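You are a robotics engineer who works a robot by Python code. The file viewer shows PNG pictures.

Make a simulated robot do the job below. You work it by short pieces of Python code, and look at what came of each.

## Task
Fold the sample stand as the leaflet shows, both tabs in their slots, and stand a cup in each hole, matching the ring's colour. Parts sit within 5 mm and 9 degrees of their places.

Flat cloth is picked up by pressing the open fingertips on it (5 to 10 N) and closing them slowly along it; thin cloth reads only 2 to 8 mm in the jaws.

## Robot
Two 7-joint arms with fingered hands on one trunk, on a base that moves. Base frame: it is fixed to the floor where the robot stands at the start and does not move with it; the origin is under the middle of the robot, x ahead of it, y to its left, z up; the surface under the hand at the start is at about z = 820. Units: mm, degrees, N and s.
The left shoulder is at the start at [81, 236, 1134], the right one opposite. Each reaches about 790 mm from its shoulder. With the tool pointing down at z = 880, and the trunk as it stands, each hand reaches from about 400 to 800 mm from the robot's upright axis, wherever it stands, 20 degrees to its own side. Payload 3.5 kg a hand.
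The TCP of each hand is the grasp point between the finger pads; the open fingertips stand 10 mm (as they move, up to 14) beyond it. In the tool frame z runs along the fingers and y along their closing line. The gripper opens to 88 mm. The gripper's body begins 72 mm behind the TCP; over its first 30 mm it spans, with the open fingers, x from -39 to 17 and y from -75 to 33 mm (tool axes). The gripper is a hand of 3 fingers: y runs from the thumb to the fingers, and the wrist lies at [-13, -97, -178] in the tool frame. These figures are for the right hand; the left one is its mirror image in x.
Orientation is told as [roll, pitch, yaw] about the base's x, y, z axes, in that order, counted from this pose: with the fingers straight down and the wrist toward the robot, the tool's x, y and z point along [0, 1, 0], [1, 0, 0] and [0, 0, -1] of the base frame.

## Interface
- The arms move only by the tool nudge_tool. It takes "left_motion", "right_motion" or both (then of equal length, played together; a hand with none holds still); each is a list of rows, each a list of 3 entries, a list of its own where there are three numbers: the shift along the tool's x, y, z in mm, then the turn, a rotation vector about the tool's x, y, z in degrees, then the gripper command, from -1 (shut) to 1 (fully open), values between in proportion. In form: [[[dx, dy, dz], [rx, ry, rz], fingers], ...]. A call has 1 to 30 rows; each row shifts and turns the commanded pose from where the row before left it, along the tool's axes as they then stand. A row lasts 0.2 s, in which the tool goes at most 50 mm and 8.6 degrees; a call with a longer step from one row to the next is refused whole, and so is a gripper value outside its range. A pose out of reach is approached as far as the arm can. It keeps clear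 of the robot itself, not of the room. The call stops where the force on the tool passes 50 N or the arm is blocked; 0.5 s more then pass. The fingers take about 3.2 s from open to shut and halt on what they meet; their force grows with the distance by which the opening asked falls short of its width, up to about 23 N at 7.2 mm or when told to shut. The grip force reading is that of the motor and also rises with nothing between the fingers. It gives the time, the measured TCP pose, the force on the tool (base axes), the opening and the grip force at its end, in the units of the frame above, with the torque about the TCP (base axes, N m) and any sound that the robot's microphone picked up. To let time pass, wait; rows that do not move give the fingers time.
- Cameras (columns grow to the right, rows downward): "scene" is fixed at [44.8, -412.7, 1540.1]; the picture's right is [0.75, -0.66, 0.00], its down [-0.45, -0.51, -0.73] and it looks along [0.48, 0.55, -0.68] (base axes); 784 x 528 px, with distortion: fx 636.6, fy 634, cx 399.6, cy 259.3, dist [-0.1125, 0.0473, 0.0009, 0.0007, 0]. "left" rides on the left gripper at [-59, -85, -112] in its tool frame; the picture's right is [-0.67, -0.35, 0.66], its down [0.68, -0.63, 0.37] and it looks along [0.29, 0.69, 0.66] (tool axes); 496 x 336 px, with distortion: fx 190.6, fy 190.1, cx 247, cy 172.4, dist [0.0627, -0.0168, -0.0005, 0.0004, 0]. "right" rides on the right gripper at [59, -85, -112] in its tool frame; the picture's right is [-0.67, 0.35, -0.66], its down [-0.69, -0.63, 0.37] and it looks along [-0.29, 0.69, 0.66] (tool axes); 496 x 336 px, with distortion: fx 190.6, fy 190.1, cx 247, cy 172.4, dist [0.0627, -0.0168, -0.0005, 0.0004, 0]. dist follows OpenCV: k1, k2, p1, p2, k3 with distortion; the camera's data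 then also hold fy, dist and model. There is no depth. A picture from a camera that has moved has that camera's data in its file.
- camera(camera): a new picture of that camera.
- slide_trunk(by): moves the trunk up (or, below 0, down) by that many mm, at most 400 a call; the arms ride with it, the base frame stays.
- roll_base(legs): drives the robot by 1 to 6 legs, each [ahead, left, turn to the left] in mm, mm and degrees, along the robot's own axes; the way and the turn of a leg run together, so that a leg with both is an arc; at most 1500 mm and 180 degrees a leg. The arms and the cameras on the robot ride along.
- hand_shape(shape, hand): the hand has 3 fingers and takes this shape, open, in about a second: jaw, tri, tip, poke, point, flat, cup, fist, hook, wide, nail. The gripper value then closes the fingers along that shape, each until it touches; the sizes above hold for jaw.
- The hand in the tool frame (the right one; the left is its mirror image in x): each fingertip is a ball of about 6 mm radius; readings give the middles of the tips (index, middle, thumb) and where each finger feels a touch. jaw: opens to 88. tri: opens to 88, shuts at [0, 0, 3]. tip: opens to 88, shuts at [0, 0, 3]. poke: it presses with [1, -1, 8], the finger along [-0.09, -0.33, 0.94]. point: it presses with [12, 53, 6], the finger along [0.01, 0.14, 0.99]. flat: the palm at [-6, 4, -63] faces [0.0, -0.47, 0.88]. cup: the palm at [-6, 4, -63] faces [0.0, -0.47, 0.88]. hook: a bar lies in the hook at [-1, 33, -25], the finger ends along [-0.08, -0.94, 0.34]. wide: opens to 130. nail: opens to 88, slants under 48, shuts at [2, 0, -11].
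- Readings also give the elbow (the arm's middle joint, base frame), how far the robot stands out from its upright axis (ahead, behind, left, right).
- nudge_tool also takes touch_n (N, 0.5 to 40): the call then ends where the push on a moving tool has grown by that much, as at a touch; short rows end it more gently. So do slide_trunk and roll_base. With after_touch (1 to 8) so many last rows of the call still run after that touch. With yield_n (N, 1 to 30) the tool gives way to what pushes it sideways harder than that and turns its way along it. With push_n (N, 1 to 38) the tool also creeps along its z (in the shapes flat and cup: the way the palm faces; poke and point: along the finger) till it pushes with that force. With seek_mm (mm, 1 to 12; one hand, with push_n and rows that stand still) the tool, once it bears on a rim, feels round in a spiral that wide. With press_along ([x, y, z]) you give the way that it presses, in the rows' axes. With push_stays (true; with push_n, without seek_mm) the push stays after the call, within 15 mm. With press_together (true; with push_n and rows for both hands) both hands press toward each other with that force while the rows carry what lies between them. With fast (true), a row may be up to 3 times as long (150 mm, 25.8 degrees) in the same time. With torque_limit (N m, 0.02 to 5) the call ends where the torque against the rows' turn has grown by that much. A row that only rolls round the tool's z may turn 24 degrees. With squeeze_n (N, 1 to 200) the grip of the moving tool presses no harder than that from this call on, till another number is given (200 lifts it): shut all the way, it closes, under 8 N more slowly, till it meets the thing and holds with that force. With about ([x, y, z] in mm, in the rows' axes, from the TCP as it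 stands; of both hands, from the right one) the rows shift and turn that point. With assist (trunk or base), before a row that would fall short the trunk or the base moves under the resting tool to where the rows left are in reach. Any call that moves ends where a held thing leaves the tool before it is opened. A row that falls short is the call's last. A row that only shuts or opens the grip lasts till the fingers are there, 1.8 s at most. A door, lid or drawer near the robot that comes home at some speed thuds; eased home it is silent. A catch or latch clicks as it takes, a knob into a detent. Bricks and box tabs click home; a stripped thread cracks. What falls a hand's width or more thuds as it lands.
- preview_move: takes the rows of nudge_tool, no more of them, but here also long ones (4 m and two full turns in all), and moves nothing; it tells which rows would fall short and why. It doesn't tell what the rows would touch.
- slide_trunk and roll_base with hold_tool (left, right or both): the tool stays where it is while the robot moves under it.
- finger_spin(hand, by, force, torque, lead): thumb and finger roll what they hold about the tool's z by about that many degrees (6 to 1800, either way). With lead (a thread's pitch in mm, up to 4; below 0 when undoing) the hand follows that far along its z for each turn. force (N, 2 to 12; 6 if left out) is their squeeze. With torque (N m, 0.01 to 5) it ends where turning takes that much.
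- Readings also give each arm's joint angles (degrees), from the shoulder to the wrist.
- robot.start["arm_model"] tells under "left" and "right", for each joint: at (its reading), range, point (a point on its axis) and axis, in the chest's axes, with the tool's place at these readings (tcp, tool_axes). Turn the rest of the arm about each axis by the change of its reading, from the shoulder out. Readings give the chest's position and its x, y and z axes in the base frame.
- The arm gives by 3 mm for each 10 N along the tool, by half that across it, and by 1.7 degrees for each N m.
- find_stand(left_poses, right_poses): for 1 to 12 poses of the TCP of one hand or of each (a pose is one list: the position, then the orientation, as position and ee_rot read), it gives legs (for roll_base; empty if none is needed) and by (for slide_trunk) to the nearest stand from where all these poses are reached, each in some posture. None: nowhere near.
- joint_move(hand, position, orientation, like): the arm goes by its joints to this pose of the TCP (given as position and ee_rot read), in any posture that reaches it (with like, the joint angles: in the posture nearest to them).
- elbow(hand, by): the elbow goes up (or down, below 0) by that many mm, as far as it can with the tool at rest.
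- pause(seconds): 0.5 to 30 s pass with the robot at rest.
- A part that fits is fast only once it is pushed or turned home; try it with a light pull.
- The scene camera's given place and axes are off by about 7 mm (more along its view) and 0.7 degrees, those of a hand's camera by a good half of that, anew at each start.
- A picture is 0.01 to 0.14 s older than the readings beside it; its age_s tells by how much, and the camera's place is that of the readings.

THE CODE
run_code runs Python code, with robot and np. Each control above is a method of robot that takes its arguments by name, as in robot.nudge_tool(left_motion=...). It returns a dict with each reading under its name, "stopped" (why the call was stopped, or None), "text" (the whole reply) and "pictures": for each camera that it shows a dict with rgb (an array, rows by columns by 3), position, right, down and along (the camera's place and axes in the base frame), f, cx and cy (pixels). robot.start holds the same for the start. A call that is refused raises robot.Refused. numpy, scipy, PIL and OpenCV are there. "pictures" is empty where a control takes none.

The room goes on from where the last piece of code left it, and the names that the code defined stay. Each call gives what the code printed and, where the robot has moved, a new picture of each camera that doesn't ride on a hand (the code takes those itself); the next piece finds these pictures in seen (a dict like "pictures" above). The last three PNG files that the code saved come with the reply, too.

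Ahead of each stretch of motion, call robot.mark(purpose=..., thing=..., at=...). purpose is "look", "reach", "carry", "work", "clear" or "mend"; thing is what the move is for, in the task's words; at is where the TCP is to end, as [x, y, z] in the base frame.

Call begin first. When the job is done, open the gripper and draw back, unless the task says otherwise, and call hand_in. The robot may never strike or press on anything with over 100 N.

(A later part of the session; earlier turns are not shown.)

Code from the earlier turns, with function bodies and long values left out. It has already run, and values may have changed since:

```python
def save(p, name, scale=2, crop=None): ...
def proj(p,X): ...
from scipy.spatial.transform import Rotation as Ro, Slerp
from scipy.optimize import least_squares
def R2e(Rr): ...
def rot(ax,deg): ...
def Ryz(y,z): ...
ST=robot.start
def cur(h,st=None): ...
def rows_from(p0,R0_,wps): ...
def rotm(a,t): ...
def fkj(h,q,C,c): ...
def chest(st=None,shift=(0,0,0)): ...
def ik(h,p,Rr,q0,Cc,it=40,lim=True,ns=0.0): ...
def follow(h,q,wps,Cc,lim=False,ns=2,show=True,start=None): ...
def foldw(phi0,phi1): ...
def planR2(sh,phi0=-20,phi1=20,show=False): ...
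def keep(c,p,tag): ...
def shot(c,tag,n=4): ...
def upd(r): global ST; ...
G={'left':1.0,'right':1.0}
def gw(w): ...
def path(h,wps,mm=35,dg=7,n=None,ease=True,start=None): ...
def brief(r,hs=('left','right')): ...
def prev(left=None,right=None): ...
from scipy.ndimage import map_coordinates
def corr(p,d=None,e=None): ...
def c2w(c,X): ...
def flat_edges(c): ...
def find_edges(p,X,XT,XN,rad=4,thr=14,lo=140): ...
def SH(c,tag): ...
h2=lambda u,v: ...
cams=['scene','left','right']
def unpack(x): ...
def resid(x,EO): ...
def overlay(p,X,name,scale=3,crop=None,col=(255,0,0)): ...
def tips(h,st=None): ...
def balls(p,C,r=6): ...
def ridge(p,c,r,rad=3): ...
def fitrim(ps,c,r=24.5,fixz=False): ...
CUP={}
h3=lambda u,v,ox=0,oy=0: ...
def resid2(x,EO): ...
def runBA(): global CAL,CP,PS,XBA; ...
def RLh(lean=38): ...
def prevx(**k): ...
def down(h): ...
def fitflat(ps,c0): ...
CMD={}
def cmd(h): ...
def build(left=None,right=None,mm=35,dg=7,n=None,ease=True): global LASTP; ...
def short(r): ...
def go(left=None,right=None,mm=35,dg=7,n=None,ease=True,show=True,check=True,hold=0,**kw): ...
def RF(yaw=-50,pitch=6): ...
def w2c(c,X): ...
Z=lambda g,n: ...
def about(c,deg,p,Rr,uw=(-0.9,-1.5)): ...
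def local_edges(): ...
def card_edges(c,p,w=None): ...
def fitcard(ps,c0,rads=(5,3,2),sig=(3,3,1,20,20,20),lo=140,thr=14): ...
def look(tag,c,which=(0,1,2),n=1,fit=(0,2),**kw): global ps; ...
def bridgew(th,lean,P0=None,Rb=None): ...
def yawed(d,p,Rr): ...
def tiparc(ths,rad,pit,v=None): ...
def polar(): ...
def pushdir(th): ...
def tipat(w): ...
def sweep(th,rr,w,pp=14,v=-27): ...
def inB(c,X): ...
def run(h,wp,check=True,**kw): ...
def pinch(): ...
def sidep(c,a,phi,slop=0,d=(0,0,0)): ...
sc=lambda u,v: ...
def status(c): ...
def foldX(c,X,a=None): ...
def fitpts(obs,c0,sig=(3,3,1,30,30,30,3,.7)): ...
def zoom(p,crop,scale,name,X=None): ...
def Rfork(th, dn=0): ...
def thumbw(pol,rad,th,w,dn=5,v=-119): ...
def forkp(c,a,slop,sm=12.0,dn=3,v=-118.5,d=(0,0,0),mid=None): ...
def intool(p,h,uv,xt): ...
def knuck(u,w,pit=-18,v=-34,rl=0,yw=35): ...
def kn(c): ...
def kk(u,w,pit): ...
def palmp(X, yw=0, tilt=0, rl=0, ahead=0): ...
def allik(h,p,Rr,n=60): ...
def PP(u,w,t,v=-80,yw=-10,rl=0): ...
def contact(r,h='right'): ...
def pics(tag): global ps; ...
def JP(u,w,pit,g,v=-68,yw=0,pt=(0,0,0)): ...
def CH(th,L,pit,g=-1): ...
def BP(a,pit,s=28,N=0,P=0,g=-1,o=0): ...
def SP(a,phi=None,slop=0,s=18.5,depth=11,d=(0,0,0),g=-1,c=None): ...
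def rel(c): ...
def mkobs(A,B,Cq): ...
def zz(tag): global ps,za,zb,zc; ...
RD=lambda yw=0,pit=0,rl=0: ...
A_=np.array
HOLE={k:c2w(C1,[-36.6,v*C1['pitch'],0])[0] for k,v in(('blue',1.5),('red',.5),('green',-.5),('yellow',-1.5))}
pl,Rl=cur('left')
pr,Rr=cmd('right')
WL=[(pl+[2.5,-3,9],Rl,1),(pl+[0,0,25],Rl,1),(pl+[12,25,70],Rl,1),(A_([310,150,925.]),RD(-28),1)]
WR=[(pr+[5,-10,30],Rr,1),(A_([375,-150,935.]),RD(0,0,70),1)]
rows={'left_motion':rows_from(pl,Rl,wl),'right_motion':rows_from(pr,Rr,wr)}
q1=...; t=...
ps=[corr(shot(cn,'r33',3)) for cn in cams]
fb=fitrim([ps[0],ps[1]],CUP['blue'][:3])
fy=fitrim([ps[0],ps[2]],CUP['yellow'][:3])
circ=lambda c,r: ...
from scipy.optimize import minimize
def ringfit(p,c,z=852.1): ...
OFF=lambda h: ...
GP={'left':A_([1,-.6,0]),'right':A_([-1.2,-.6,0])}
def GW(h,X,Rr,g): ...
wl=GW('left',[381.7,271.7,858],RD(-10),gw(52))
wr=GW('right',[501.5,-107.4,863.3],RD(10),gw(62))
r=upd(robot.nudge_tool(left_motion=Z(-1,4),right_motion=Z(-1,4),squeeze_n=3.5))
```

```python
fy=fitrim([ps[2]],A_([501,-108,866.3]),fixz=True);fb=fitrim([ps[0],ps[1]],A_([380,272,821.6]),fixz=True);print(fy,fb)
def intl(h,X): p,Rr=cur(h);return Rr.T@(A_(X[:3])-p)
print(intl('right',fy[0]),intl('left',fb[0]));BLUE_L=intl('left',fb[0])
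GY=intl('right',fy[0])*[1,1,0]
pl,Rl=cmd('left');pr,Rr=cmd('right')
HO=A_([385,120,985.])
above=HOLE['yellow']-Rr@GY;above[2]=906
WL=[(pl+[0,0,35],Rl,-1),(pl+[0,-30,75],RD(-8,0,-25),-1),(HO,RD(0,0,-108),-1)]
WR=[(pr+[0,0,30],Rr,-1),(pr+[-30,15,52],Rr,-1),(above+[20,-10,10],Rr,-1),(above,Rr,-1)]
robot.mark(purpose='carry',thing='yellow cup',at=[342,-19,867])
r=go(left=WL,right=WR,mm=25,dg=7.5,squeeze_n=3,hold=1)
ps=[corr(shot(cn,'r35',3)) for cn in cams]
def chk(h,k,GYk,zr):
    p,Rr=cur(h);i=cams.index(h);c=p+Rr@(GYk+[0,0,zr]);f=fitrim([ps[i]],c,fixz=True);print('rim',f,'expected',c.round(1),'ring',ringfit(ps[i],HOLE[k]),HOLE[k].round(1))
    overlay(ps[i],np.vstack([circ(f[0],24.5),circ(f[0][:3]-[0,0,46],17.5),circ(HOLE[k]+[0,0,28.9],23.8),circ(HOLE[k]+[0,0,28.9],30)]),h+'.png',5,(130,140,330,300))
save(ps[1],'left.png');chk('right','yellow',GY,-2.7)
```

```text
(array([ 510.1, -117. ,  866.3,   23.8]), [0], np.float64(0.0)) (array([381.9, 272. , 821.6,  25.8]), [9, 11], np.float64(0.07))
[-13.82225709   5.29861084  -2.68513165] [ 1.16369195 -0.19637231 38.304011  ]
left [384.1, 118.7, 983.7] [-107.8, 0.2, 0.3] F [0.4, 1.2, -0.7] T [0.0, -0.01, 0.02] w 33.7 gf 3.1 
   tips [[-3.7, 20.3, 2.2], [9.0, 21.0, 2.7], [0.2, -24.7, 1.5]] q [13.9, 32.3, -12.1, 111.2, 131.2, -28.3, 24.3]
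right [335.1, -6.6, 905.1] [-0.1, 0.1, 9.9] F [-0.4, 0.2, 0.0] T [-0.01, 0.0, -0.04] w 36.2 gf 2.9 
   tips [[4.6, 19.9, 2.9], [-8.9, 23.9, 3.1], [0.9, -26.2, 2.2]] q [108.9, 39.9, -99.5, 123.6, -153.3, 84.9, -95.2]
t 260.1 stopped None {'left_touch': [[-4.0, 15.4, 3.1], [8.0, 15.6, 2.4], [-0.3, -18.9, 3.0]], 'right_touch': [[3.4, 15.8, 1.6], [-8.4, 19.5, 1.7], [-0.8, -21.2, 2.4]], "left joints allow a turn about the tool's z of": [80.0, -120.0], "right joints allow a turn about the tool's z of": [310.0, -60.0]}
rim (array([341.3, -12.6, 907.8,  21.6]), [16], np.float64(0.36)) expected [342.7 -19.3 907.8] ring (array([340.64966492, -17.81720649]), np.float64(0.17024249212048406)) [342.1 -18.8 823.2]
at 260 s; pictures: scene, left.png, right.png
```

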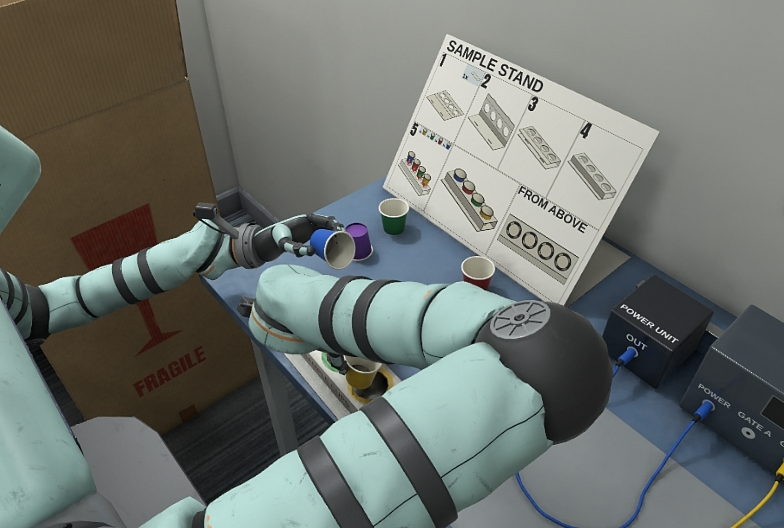

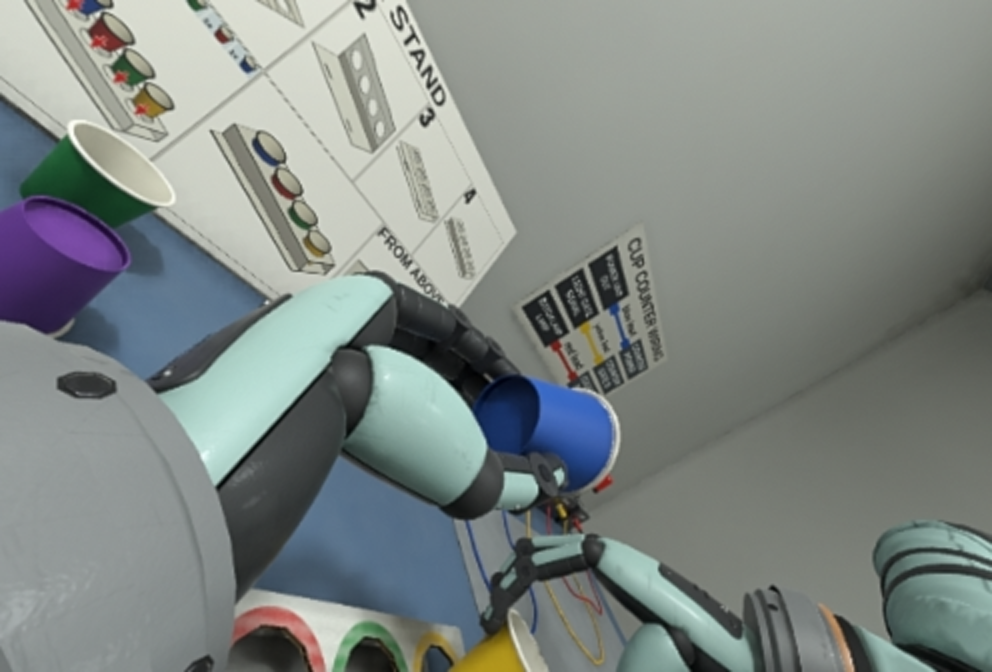

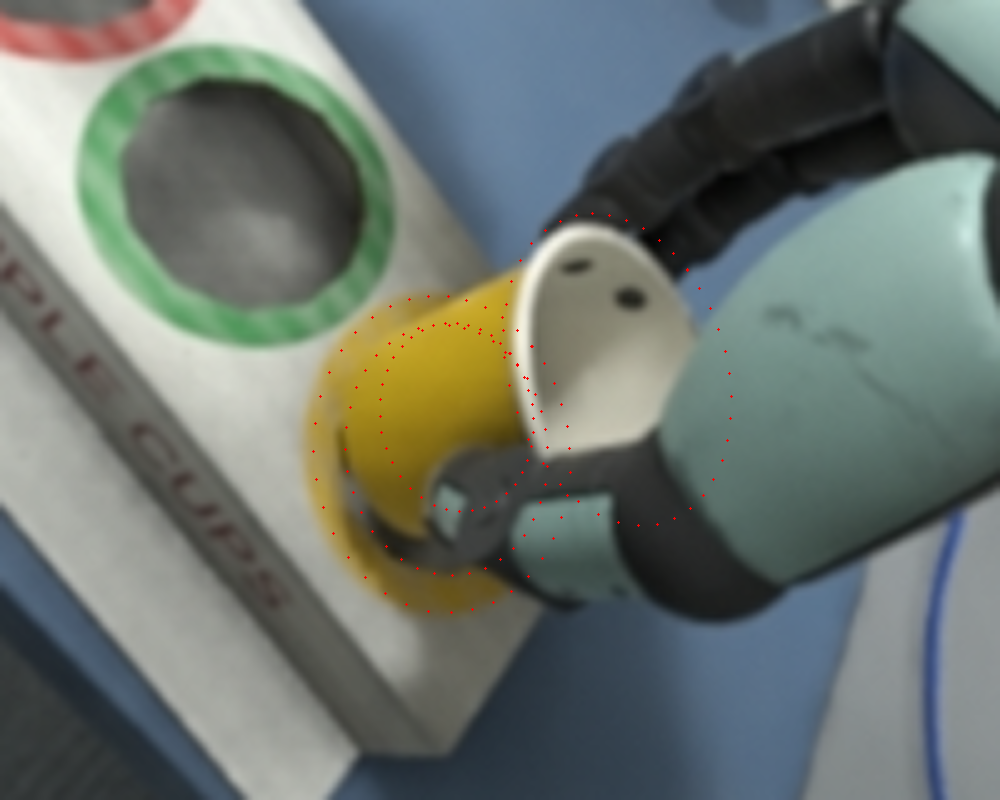

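```python
def cupmodel(x,n=120):
    Rc=Ro.from_rotvec(np.radians([x[3],x[4],0])).as_matrix();t=np.linspace(0,2*np.pi,n,endpoint=False);u=np.stack([np.cos(t),np.sin(t),0*t],1)
    return x[:3]+(24.6*u)@Rc.T, x[:3]+(17.5*u+[0,0,-46])@Rc.T
def cupfit(O,x0):
    def f(x):
        A,B=cupmodel(x,720);out=[]
        for p,rim,bot in O:
            for M,P in((A,rim),(B,bot)):
                q=proj(p,M);tn=np.roll(q,-1,0)-np.roll(q,1,0);tn/=np.linalg.norm(tn,axis=1)[:,None]
                for uv in P:
                    k=np.argmin(np.linalg.norm(q-uv,axis=1));d=q[k]-uv;out.append(d[0]*tn[k,1]-d[1]*tn[k,0])
        return np.r_[out,(x-x0)/[8,4,4,15,15]]
    s=least_squares(f,x0+.01,diff_step=None,x_scale=1);print('cup',s.x.round(1),np.abs(s.fun).max().round(2));return s.x
z5=lambda u,v:A_([(u+.5)/5-.5+130,(v+.5)/5-.5+140])
p,Rr=cur('right');x0=np.r_[p+Rr@[-3,-1.5,-2.7],0,0]
O=[(ps[2],[z5(*q) for q in((583,230),(553,240),(532,270),(522,320),(523,370),(532,420),(541,450),(615,240),(650,270),(680,305))],[z5(*q) for q in((345,420),(352,390),(352,465),(375,505),(410,535))])]
xc=cupfit(O,x0);print(intl('right',xc))
M=np.vstack(cupmodel(xc,40))
overlay(ps[2],M,'right.png',5,(130,140,330,300));overlay(ps[1],M,'left.png',6,(170,250,330,336));overlay(ps[0],M,'scene.png',9,(310,330,420,420))
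print({k:ringfit(ps[2],HOLE[k]) for k in('green','red')})
```

```text
cup [339.4 -14.5 906.6   6.2   8.3] 1.18
[-8.57082208  2.90974486 -1.53406582]
{'green': (array([344.21495151,  44.21620052]), np.float64(0.16747647971626664)), 'red': (array([347.0233206 , 106.06395981]), np.float64(0.29919741724831694))}
at 260 s; pictures: right.png, left.png, scene.png
```

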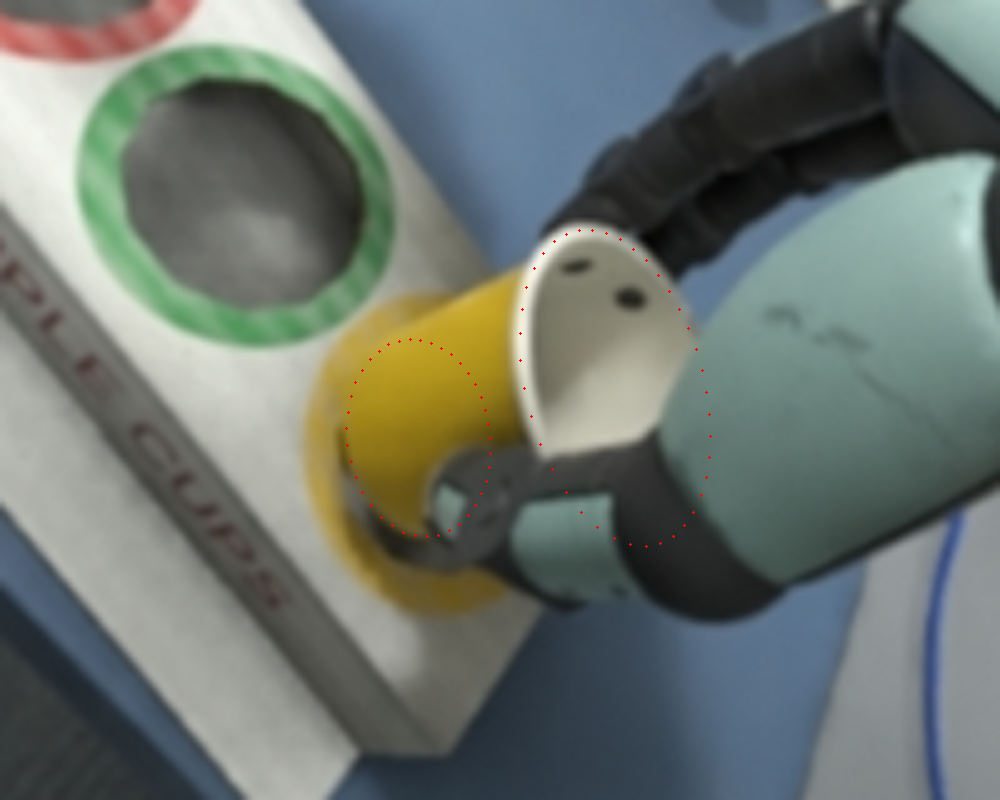

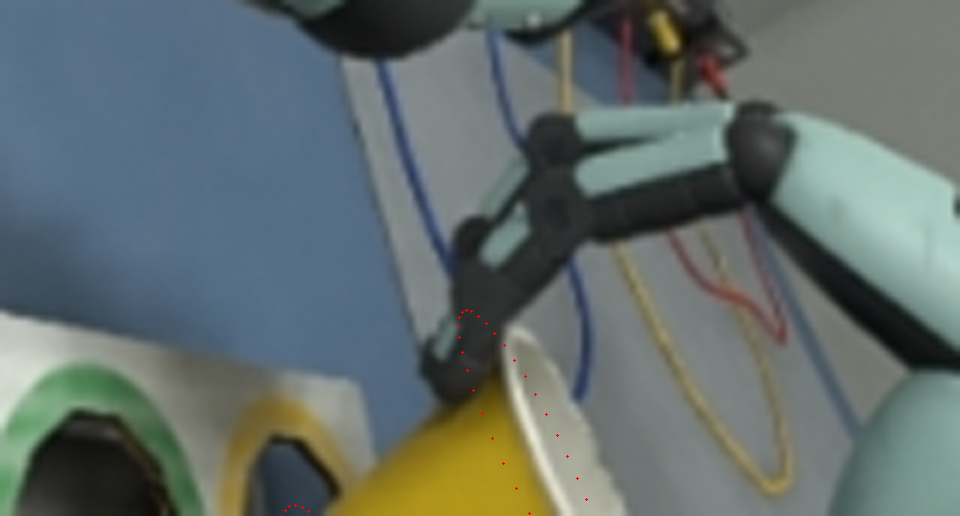

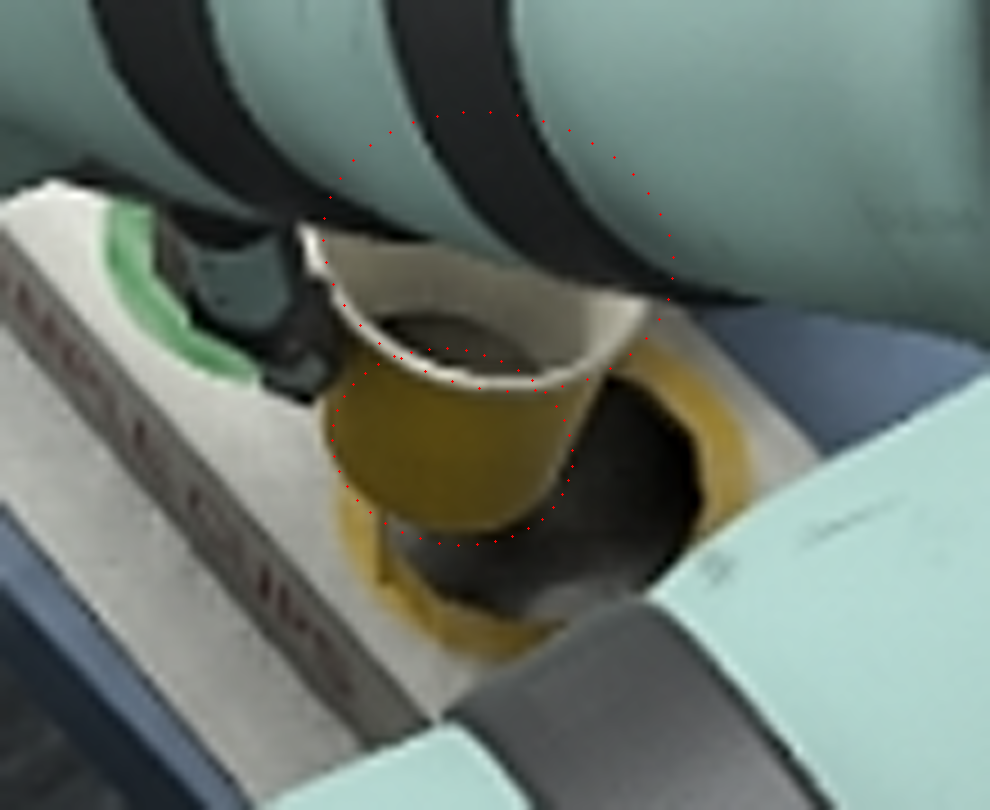

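```python
zq=lambda s,ox,oy:(lambda L:[A_([(u+.5)/s-.5+ox,(v+.5)/s-.5+oy]) for u,v in L])
zs=zq(9,310,330);zl=zq(6,170,250)
O2=O+[(ps[0],zs([(308,240),(330,290),(375,342),(440,373),(510,383),(580,373),(632,318)]),zs([(325,430),(345,480),(400,520),(465,533),(525,515),(555,480)])),(ps[1],zl([(513,335),(512,385),(535,445),(562,505),(560,385),(600,460)]),[])]
xc=cupfit(O2,x0);print(intl('right',xc),cupmodel(xc)[1].mean(0))
M=np.vstack(cupmodel(xc,40))
overlay(ps[2],M,'right.png',5,(130,140,330,300));overlay(ps[1],M,'left.png',6,(170,250,330,336));overlay(ps[0],M,'scene.png',9,(310,330,420,420))
```

```text
cup [336.  -14.  911.5   6.4   6.7] 2.55
[-7.48913379 -0.39942317 -6.33984581] [330.64823098  -8.95348116 866.04964516]
at 260 s; pictures: right.png, left.png, scene.png
```

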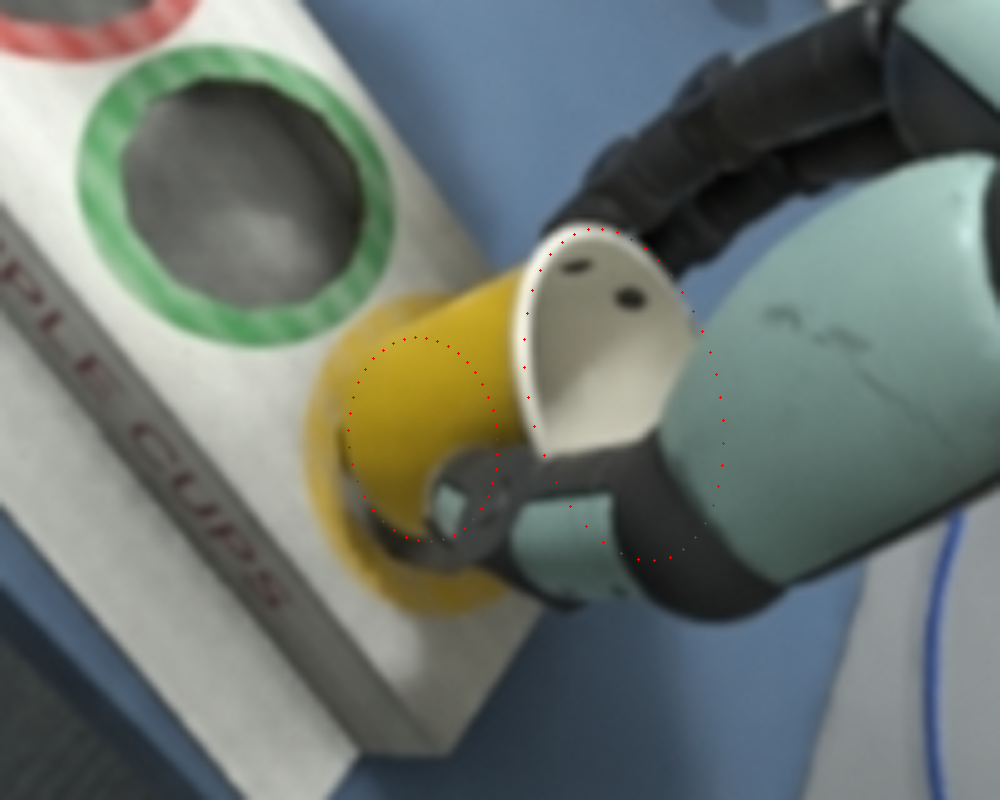

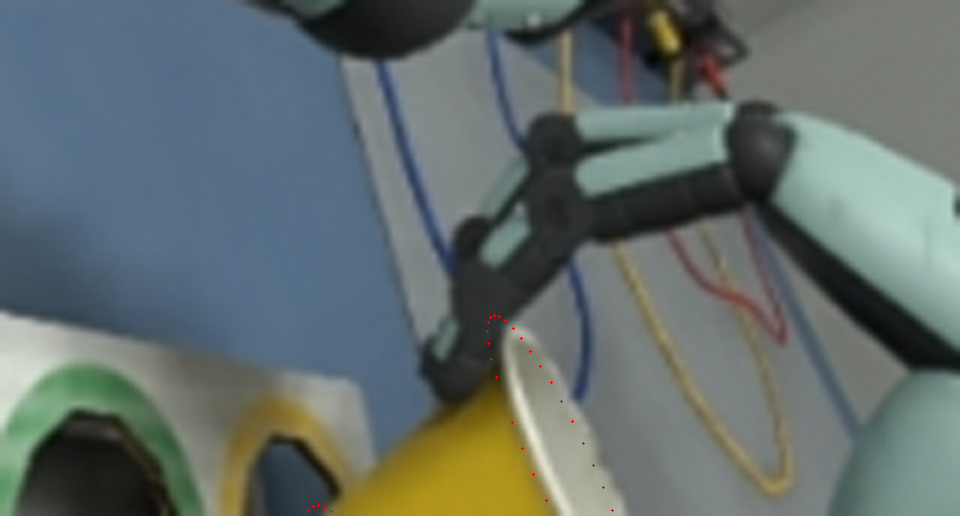

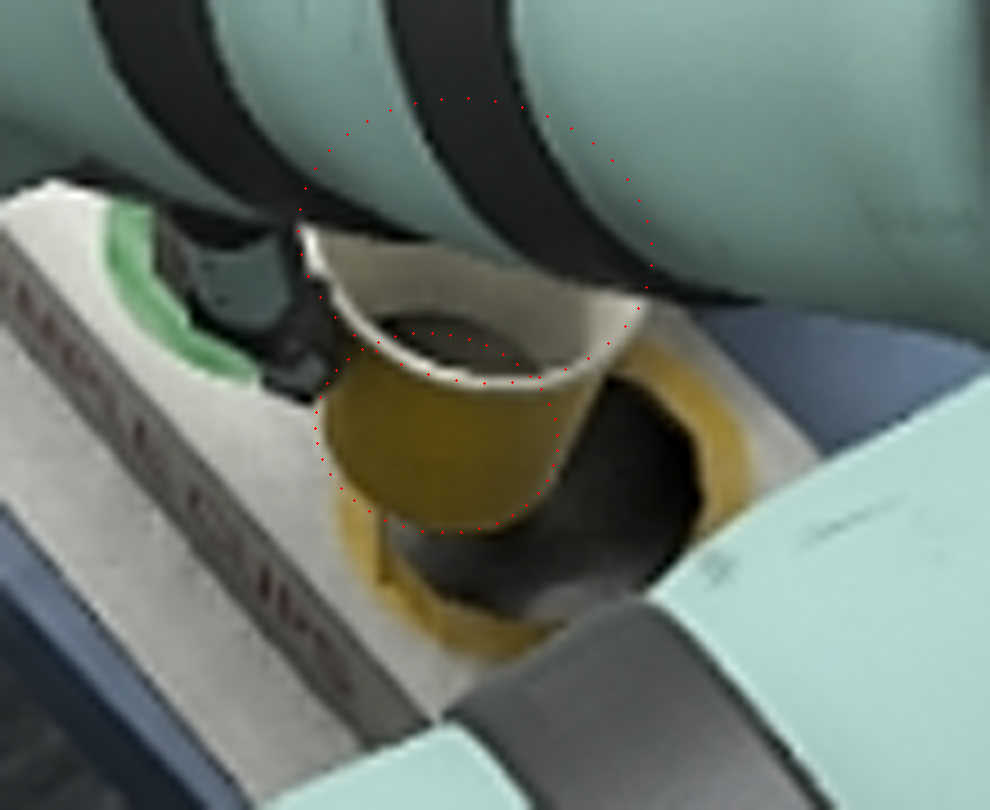

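```python
def placep(h,xc,X,yw=0):
    p,Rr=cur(h);D=rot([0,0,1],yw)@Ro.from_rotvec(np.radians([xc[3],xc[4],0])).as_matrix().T
    return (A_(X,float)+D@(p-xc[:3])+OFF(h),D@cmd(h)[1],-1)
H=A_([341.6,-18.3,0])
W=[placep('right',xc,H+[0,0,904]),placep('right',xc,H+[0,0,872])]
r=go(right=W,mm=7,dg=4,hold=1)
ps=[corr(shot(cn,'r36',2)) for cn in cams]
M=np.vstack(cupmodel(np.r_[H+[0,0,872],0,0],40))
overlay(ps[2],M,'right.png',5,(130,140,330,300));overlay(ps[0],M,'scene.png',9,(310,340,420,430));print(tips('right').round(1))
```

```text
right [340.5, -10.8, 864.7] [-7.3, -5.6, 10.3] F [0.5, 0.1, 0.1] T [-0.04, 0.06, 0.02] w 36.2 gf 3.1 
   tips [[4.6, 19.9, 2.9], [-8.9, 23.9, 3.1], [0.9, -26.2, 2.2]] q [113.4, 29.9, -112.2, 120.9, -161.3, 87.0, -85.8]
t 262.1 stopped None {'left_touch': [[-3.8, 16.6, 3.6], [7.4, 16.1, 4.0], [0.4, -19.7, 3.1]], 'right_touch': [[2.3, 15.8, 1.7], [-9.1, 18.0, 2.0], [-1.2, -21.0, 1.2]], "right joints allow a turn about the tool's z of": [110.0, -160.0]}
[[359.6  -3.1 863.2]
 [365.7 -15.6 865.1]
 [315.  -14.8 859.9]]
at 262 s; pictures: scene, right.png, scene.png
```

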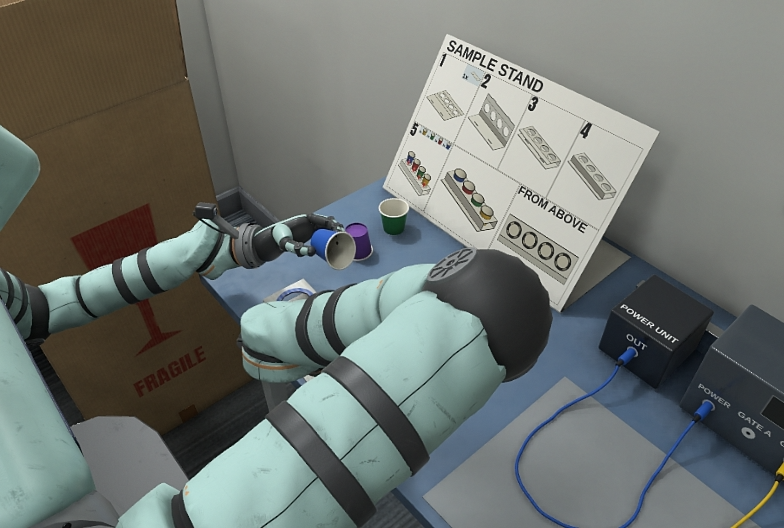

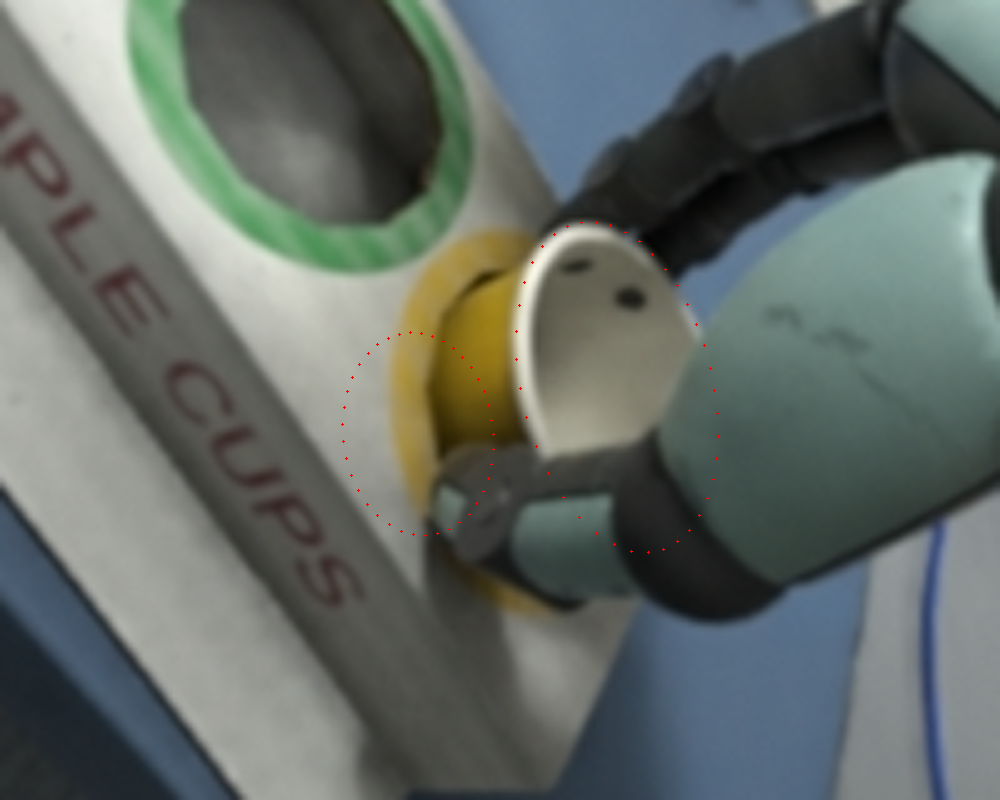

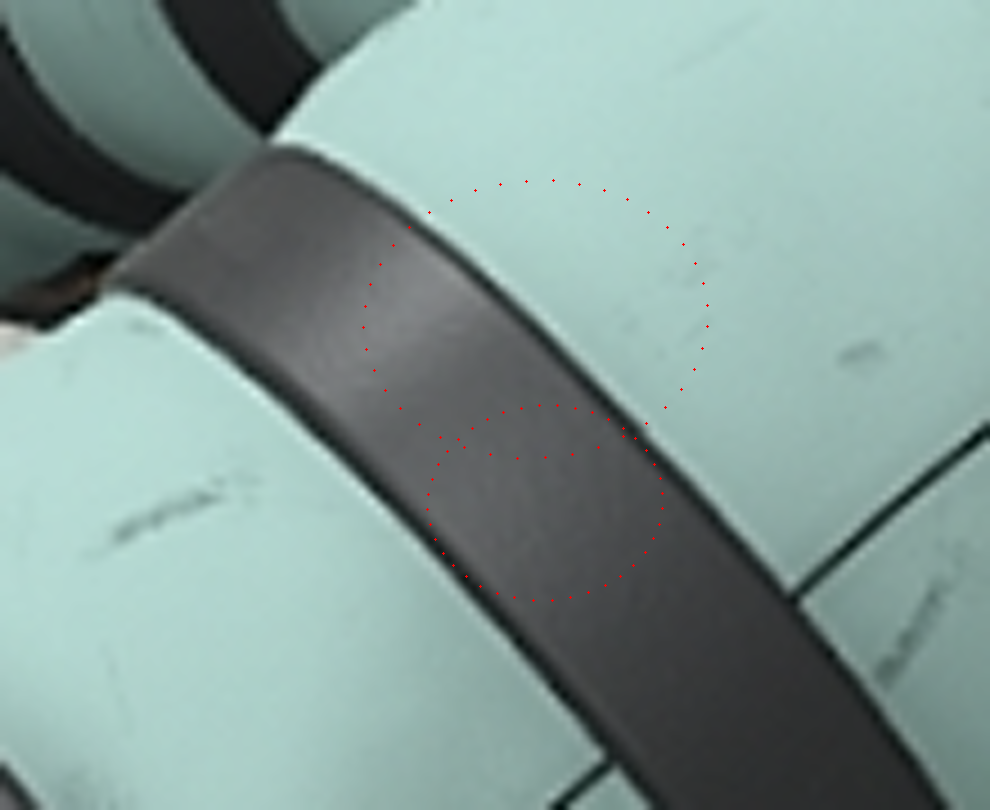

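```python
p,Rr=cmd('right');g=gw(68)
robot.mark(purpose='clear',thing='yellow cup',at=(p+[0,0,35]).round().tolist())
r=run('right',[(p,Rr,g),(p+[0,0,7],Rr,g),(p+[0,-1,20],Rr,g),(p+[3,-3,32],Rr,g)])
ps=[corr(shot(cn,'r37',2)) for cn in cams]
print(fitrim([ps[2]],H+[0,0,869.3],fixz=True));save(ps[2],'right.png')
pl,Rl=cur('left');rimB=pl+Rl@BLUE_L;ax=Rl[:,2];print(rimB,ax)
Cc=chest()
for tw in(0,-15,15):
    RH=Ryz([1,0,0],-ax)@rot([0,0,1],tw)
    W=[(rimB+ax*40,RH,g),(rimB-3*ax,RH,g),(rimB+25*ax,RH,g),(HOLE['blue']+[0,0,95],RD(20),g),(HOLE['blue']+[0,0,42],RD(20),g)]
    print(tw,follow('right',ST['right_joint angles'],[w[:2] for w in W],Cc,ns=4)[1:])
    print('   ',robot.preview_move(right_motion=rows_from(*cmd('right'),W[:3]))['text'].split('\n')[0][:300])
```

```text
right [345.8, -13.9, 897.2] [-7.3, -5.6, 10.3] F [-0.2, 0.0, -0.5] T [0.02, 0.02, -0.03] w 66.8 gf 0.0 
   tips [[4.3, 40.7, 2.8], [-8.6, 40.2, 2.4], [0.1, -41.5, 2.1]] q [117.0, 33.5, -110.0, 122.8, -156.8, 86.0, -88.6]
t 264.9 stopped None {'left_touch': [[-3.6, 15.5, 3.6], [7.3, 16.0, 3.7], [0.1, -18.6, 3.2]], "right joints allow a turn about the tool's z of": [310.0, -60.0]}
(array([341.9, -18.6, 869.3,  24.7]), [27], np.float64(0.08))
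[384.23345695  81.87356047 994.4019919 ] [ 0.00605238 -0.95211075  0.30569344]
[ 384.   44. 1007.] [  63.   50.  -60.  121. -174.   38.  -53.] 0.0 elb [ 209. -406. 1036.] wr [ 289. -130. 1049.]
[384.  85. 993.] [  60.   40.  -57.  117. -176.   43.  -62.] 0.0 elb [ 216. -364.  997.] wr [ 288.  -89. 1036.]
[ 384.   58. 1002.] [  57.   43.  -52.  119. -169.   43.  -68.] 0.0 elb [ 202. -385.  993.] wr [ 289. -116. 1045.]
[351. 167. 918.] [ 112.   13.  -93.   90. -141.   77. -109.] 0.0 elb [ 268. -148. 1193.] wr [ 265.  122. 1096.]
[351. 167. 865.] [ 109.    9.  -99.   87. -144.   72. -103.] 0.0 elb [ 268. -137. 1167.] wr [ 265.  122. 1043.]
0 (np.float64(-11.556602668961546), np.float64(0.048578175806314114))
    right hand would fall short: row 2 (row 2: joint 5 at its end (1 is at the shoulder); short by 14.0 mm and 0.0 degrees; another posture of the arm reaches the last pose; with assist the robot looks for a place from which the rows are in reach)
[ 384.   44. 1007.] [  54.   46.  -52.  118. -175.   28.  -68.] 0.1 elb [ 188. -402.  991.] wr [ 295. -137. 1026.]
[384.  85. 993.] [  51.   35.  -49.  114. -173.   32.  -81.] 0.0 elb [ 188. -356.  950.] wr [ 295.  -97. 1012.]
[ 384.   58. 1002.] [  47.   38.  -44.  117. -164.   32.  -89.] 0.0 elb [ 175. -373.  948.] wr [ 295. -123. 1021.]
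[351. 167. 918.] [ 106.   13.  -87.   90. -147.   84. -115.] 0.0 elb [ 274. -157. 1166.] wr [ 265.  122. 1096.]
[351. 167. 865.] [ 104.   10.  -94.   87. -148.   77. -108.] 0.0 elb [ 271. -146. 1147.] wr [ 265.  122. 1043.]
-15 (np.float64(-15.542440714819975), np.float64(0.06257082830268546))
    right hand would fall short: row 1, 2, 3 (row 1: joint 5 at its end (1 is at the shoulder); short by 96.0 mm and 58.0 degrees; another posture of the arm reaches the last pose; with assist the robot looks for a place from which the rows are in reach)
[ 384.   44. 1007.] [  74.   53.  -68.  122. -165.   44.  -41.] 0.0 elb [ 227. -403. 1085.] wr [ 289. -122. 1073.]
[384.  85. 993.] [  72.   44.  -67.  118. -170.   50.  -45.] 0.0 elb [ 241. -365. 1056.] wr [ 288.  -81. 1060.]
[ 384.   58. 1002.] [  70.   49.  -63.  121. -165.   48.  -48.] 0.0 elb [ 229. -389. 1057.] wr [ 289. -108. 1069.]
[351. 167. 918.] [ 118.   12. -100.   90. -133.   70. -103.] 0.0 elb [ 259. -137. 1221.] wr [ 265.  122. 1096.]
[351. 167. 865.] [ 114.    8. -104.   87. -138.   67.  -98.] 0.0 elb [ 262. -126. 1188.] wr [ 265.  122. 1043.]
15 (np.float64(-5.584613347466416), np.float64(0.02899389825449402))
    right hand would fall short: row 2 (row 2: joint 5 at its end (1 is at the shoulder); short by 15.0 mm and 0.0 degrees; another posture of the arm reaches the last pose; with assist the robot looks for a place from which the rows are in reach)
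at 265 s; pictures: scene, right.png
```

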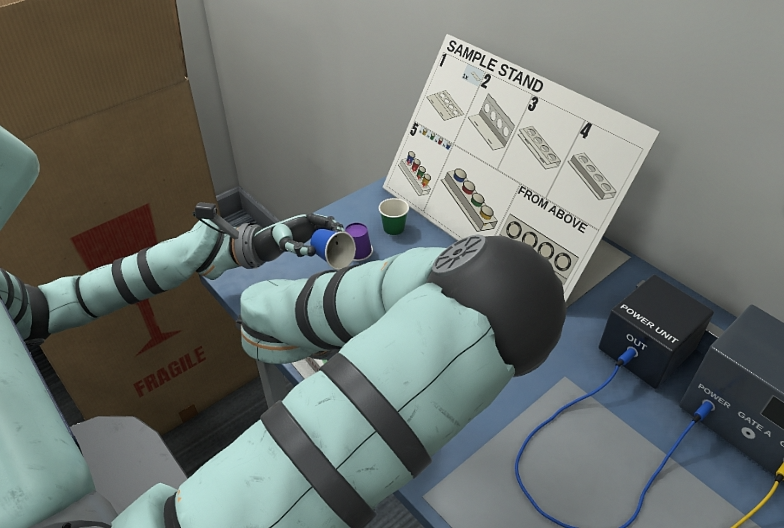

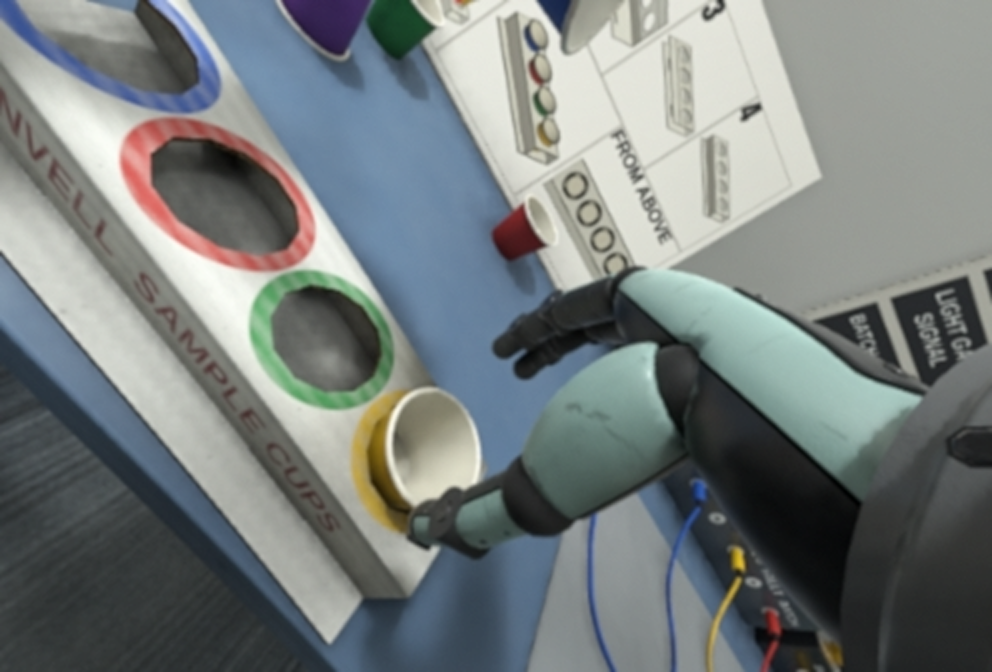

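```python
for tw in(28,40):
    RH=Ryz([1,0,0],-ax)@rot([0,0,1],tw)
    sl=Slerp([0,1],Ro.from_matrix([cmd('right')[1],RH]))
    W=[(A_([368,-5,970.]),sl(.55).as_matrix(),g),(rimB+ax*36,RH,g),(rimB-3*ax,RH,g),(HOLE['blue']+[0,0,95],RD(20),g),(HOLE['blue']+[0,0,42],RD(20),g)]
    print(tw,follow('right',ST['right_joint angles'],[w[:2] for w in W],Cc,ns=4)[1:])
    print('   ',prevx(right=W[:3]).split('\n')[0][:300])
    print('   ',robot.preview_move(right_motion=rows_from(*cmd('right'),W))['text'].split('\n')[0][:300])
```

```text
[368.  -5. 970.] [ 104.   57.  -94.  124. -144.   56.  -65.] 0.0 elb [ 237. -379. 1214.] wr [ 283. -111. 1121.]
[ 384.   48. 1005.] [  83.   54.  -74.  121. -154.   47.  -34.] 0.0 elb [ 238. -392. 1120.] wr [ 294. -112. 1093.]
[384.  85. 993.] [  82.   46.  -74.  117. -159.   51.  -34.] 0.0 elb [ 254. -358. 1101.] wr [ 294.  -75. 1081.]
[351. 167. 918.] [ 124.   10. -106.   90. -127.   62.  -98.] 0.0 elb [ 247. -123. 1244.] wr [ 265.  122. 1096.]
[351. 167. 865.] [ 119.    6. -109.   87. -133.   60.  -92.] 0.0 elb [ 253. -113. 1209.] wr [ 265.  122. 1043.]
28 (np.float64(5.237354702094933), np.float64(0.01873237593337147))
    every row is in reach
    every row is in reach
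[368.  -5. 970.] [ 105.   56.  -92.  122. -136.   60.  -67.] 0.0 elb [ 240. -373. 1215.] wr [ 291. -103. 1130.]
[ 384.   48. 1005.] [  87.   54.  -75.  119. -140.   49.  -34.] 0.0 elb [ 243. -386. 1137.] wr [ 303. -106. 1110.]
[384.  85. 993.] [  87.   46.  -76.  115. -146.   51.  -31.] 0.0 elb [ 260. -352. 1125.] wr [ 303.  -69. 1098.]
[351. 167. 918.] [ 125.   10. -106.   90. -126.   62.  -97.] 0.0 elb [ 246. -122. 1247.] wr [ 265.  122. 1096.]
[351. 167. 865.] [ 119.    6. -110.   87. -132.   60.  -92.] 0.0 elb [ 251. -111. 1211.] wr [ 265.  122. 1043.]
40 (np.float64(9.77672609749473), np.float64(0.017182627363210468))
    every row is in reach
    every row is in reach
at 265 s; pictures: scene
```

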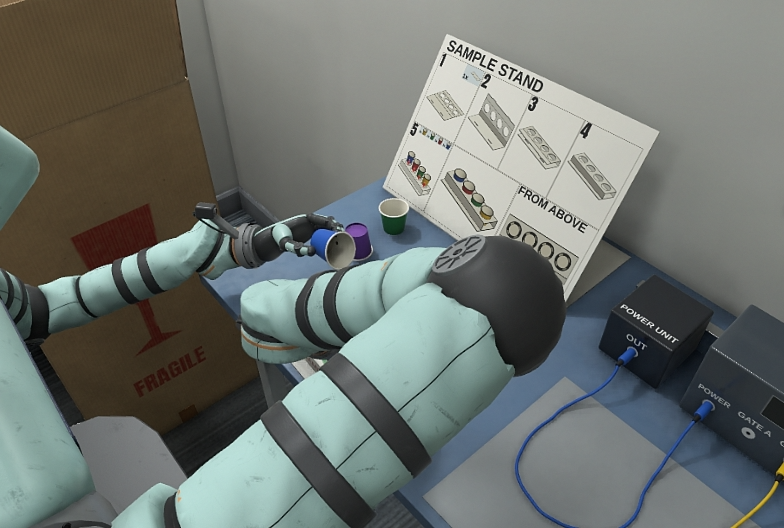

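```python
RH=Ryz([1,0,0],-ax)@rot([0,0,1],35)
sl=Slerp([0,1],Ro.from_matrix([cmd('right')[1],RH]))
ps0=ps[0]
robot.mark(purpose='reach',thing='blue cup',at=rimB.round().tolist())
r=go(right=[(A_([368,-5,970.]),sl(.6).as_matrix(),g),(rimB+ax*30,RH,g)],mm=25,dg=7.5,hold=1)
ps=[corr(shot(cn,'r38',3)) for cn in cams]
def cupat(h,c,n=40):
    p,Rr=cur(h);t=np.linspace(0,2*np.pi,n,endpoint=False);u=np.stack([np.cos(t),np.sin(t),0*t],1)
    return np.vstack([p+(c+24.6*u)@Rr.T,p+(c+17.5*u-[0,0,46])@Rr.T])
M=cupat('left',BLUE_L)
overlay(ps[2],np.vstack([M,balls(ps[2],tips('right'),5)]),'right.png',5,(130,140,330,300));overlay(ps[1],np.vstack([M,balls(ps[1],tips('right'),5)]),'left.png',5,(200,140,400,300));overlay(ps0,M,'scene.png',9,(280,200,390,290))
```

```text
right [384.4, 52.2, 1003.8] [68.9, 33.2, -11.8] F [0.1, -1.1, 0.4] T [-0.01, 0.0, -0.01] w 66.8 gf 0.1 
   tips [[4.3, 40.7, 2.8], [-8.6, 40.2, 2.4], [0.1, -41.5, 2.1]] q [80.5, 51.5, -68.6, 120.2, -147.4, 52.8, -38.8]
t 268.1 stopped None {'left_touch': [[-4.0, 16.5, 3.8], [7.7, 16.0, 4.4], [-0.1, -17.0, 3.6]], "right joints allow a turn about the tool's z of": [360.0, -20.0]}
at 268 s; pictures: scene, right.png, left.png, scene.png
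```

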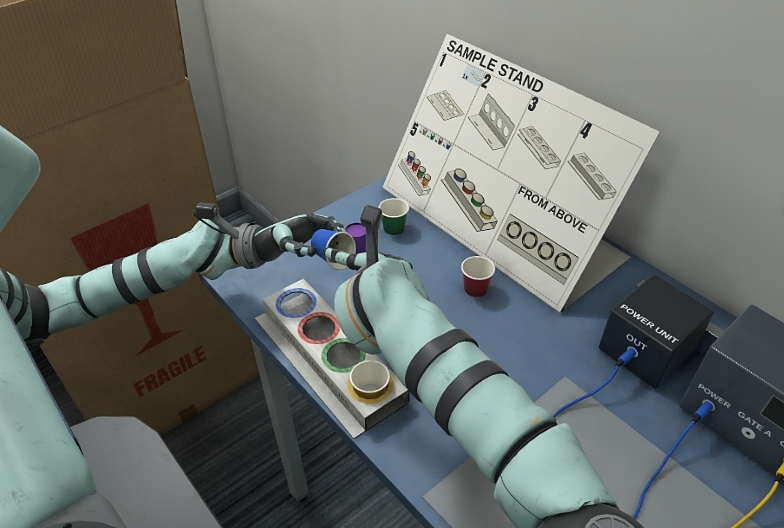

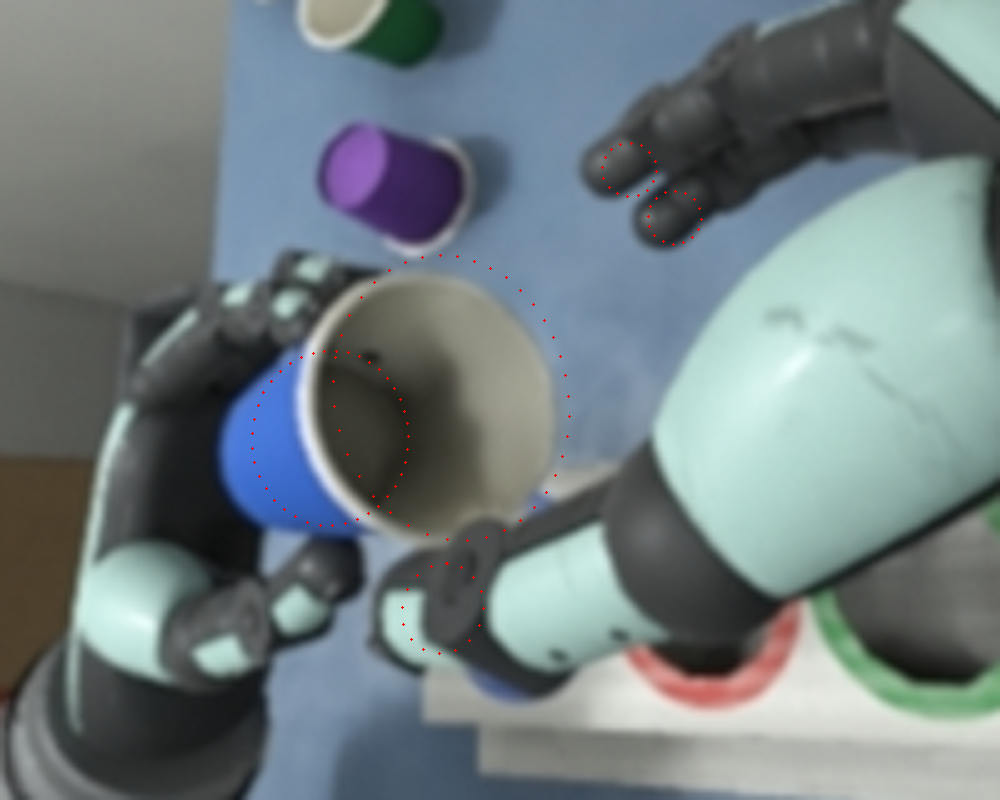

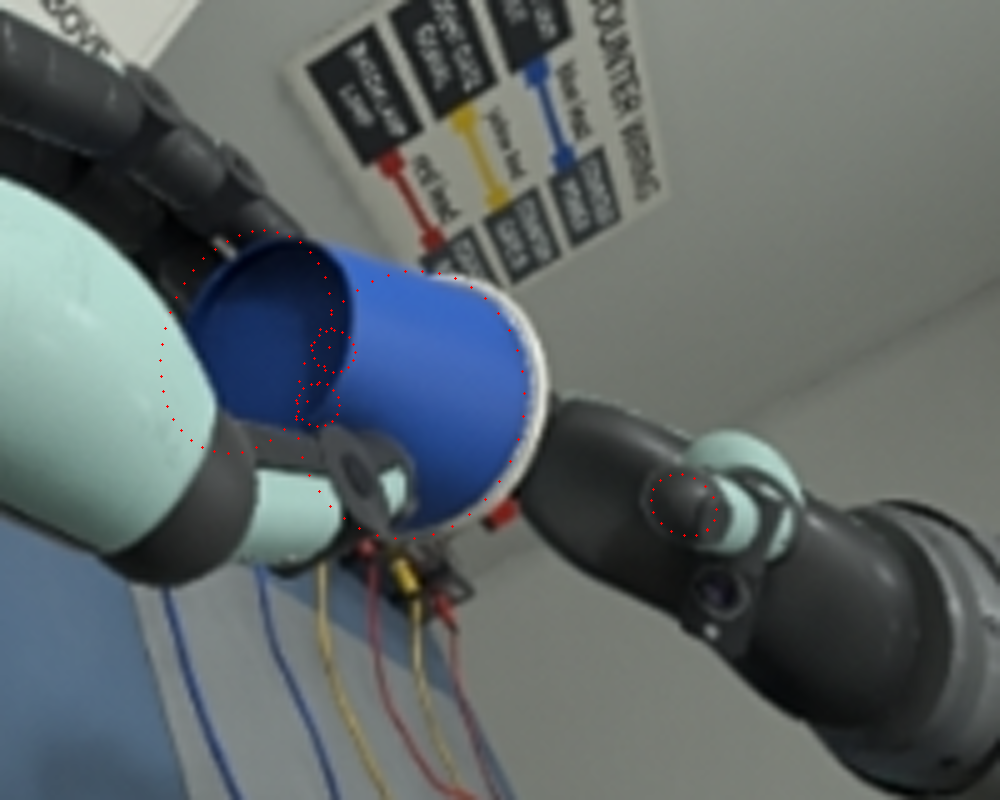

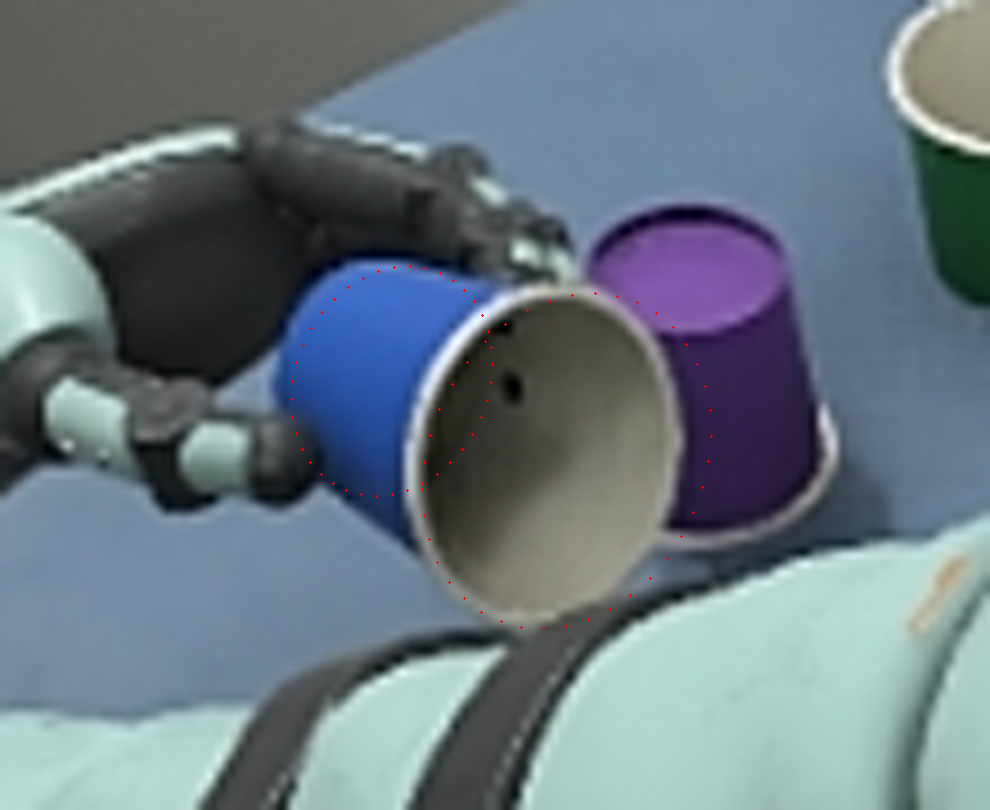

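```python
RB=np.eye(3)
def cupmodel(x,n=120):
    Rc=RB@Ro.from_rotvec(np.radians([x[3],x[4],0])).as_matrix();t=np.linspace(0,2*np.pi,n,endpoint=False);u=np.stack([np.cos(t),np.sin(t),0*t],1)
    return x[:3]+(24.6*u)@Rc.T, x[:3]+(17.5*u+[0,0,-46])@Rc.T
RB=cur('left')[1]
zr=zq(5,130,140);zl=zq(5,200,140);zs=zq(9,280,200)
O=[(ps[2],zr([(410,273),(350,295),(313,345),(305,410),(325,475),(375,522),(470,285),(520,325),(552,400),(545,470)]),zr([(222,450),(232,400),(232,495),(262,523)])),
   (ps0,zs([(560,288),(490,315),(435,380),(413,460),(425,545),(470,605),(525,622),(610,590),(665,510),(678,430),(660,350),(615,302)]),zs([(275,385),(290,322),(330,275),(375,259)])),
   (ps[1],zl([(450,280),(495,297),(527,338),(540,390),(532,440),(505,487)]),zl([(290,237),(240,255),(200,302),(335,258),(355,315),(345,370)]))]
xb=cupfit(O,np.r_[rimB,0,0]);print(intl('left',xb),intl('right',xb))
xb1=cupfit(O[:1],xb);print(intl('right',xb1))
axb=(RB@Ro.from_rotvec(np.radians([xb[3],xb[4],0])).as_matrix())[:,2];print(axb,ax)
M=np.vstack(cupmodel(xb,40))
overlay(ps[2],M,'right.png',5,(130,140,330,300));overlay(ps[1],M,'left.png',5,(200,140,400,300))
```

```text
cup [382.1  83.7 996.4  -2.5   0.7] 3.31
[-1.4636763  -2.29822609 36.78274755] [ 0.71535437 -3.19075718 32.26772332]
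cup [382.4  84.2 997.1  -0.7   1.5] 1.8
[ 1.59653728 -3.44687438 32.51405987]
[ 0.04973717 -0.95539986  0.29109675] [ 0.00605238 -0.95211075  0.30569344]
at 268 s; pictures: right.png, left.png
```

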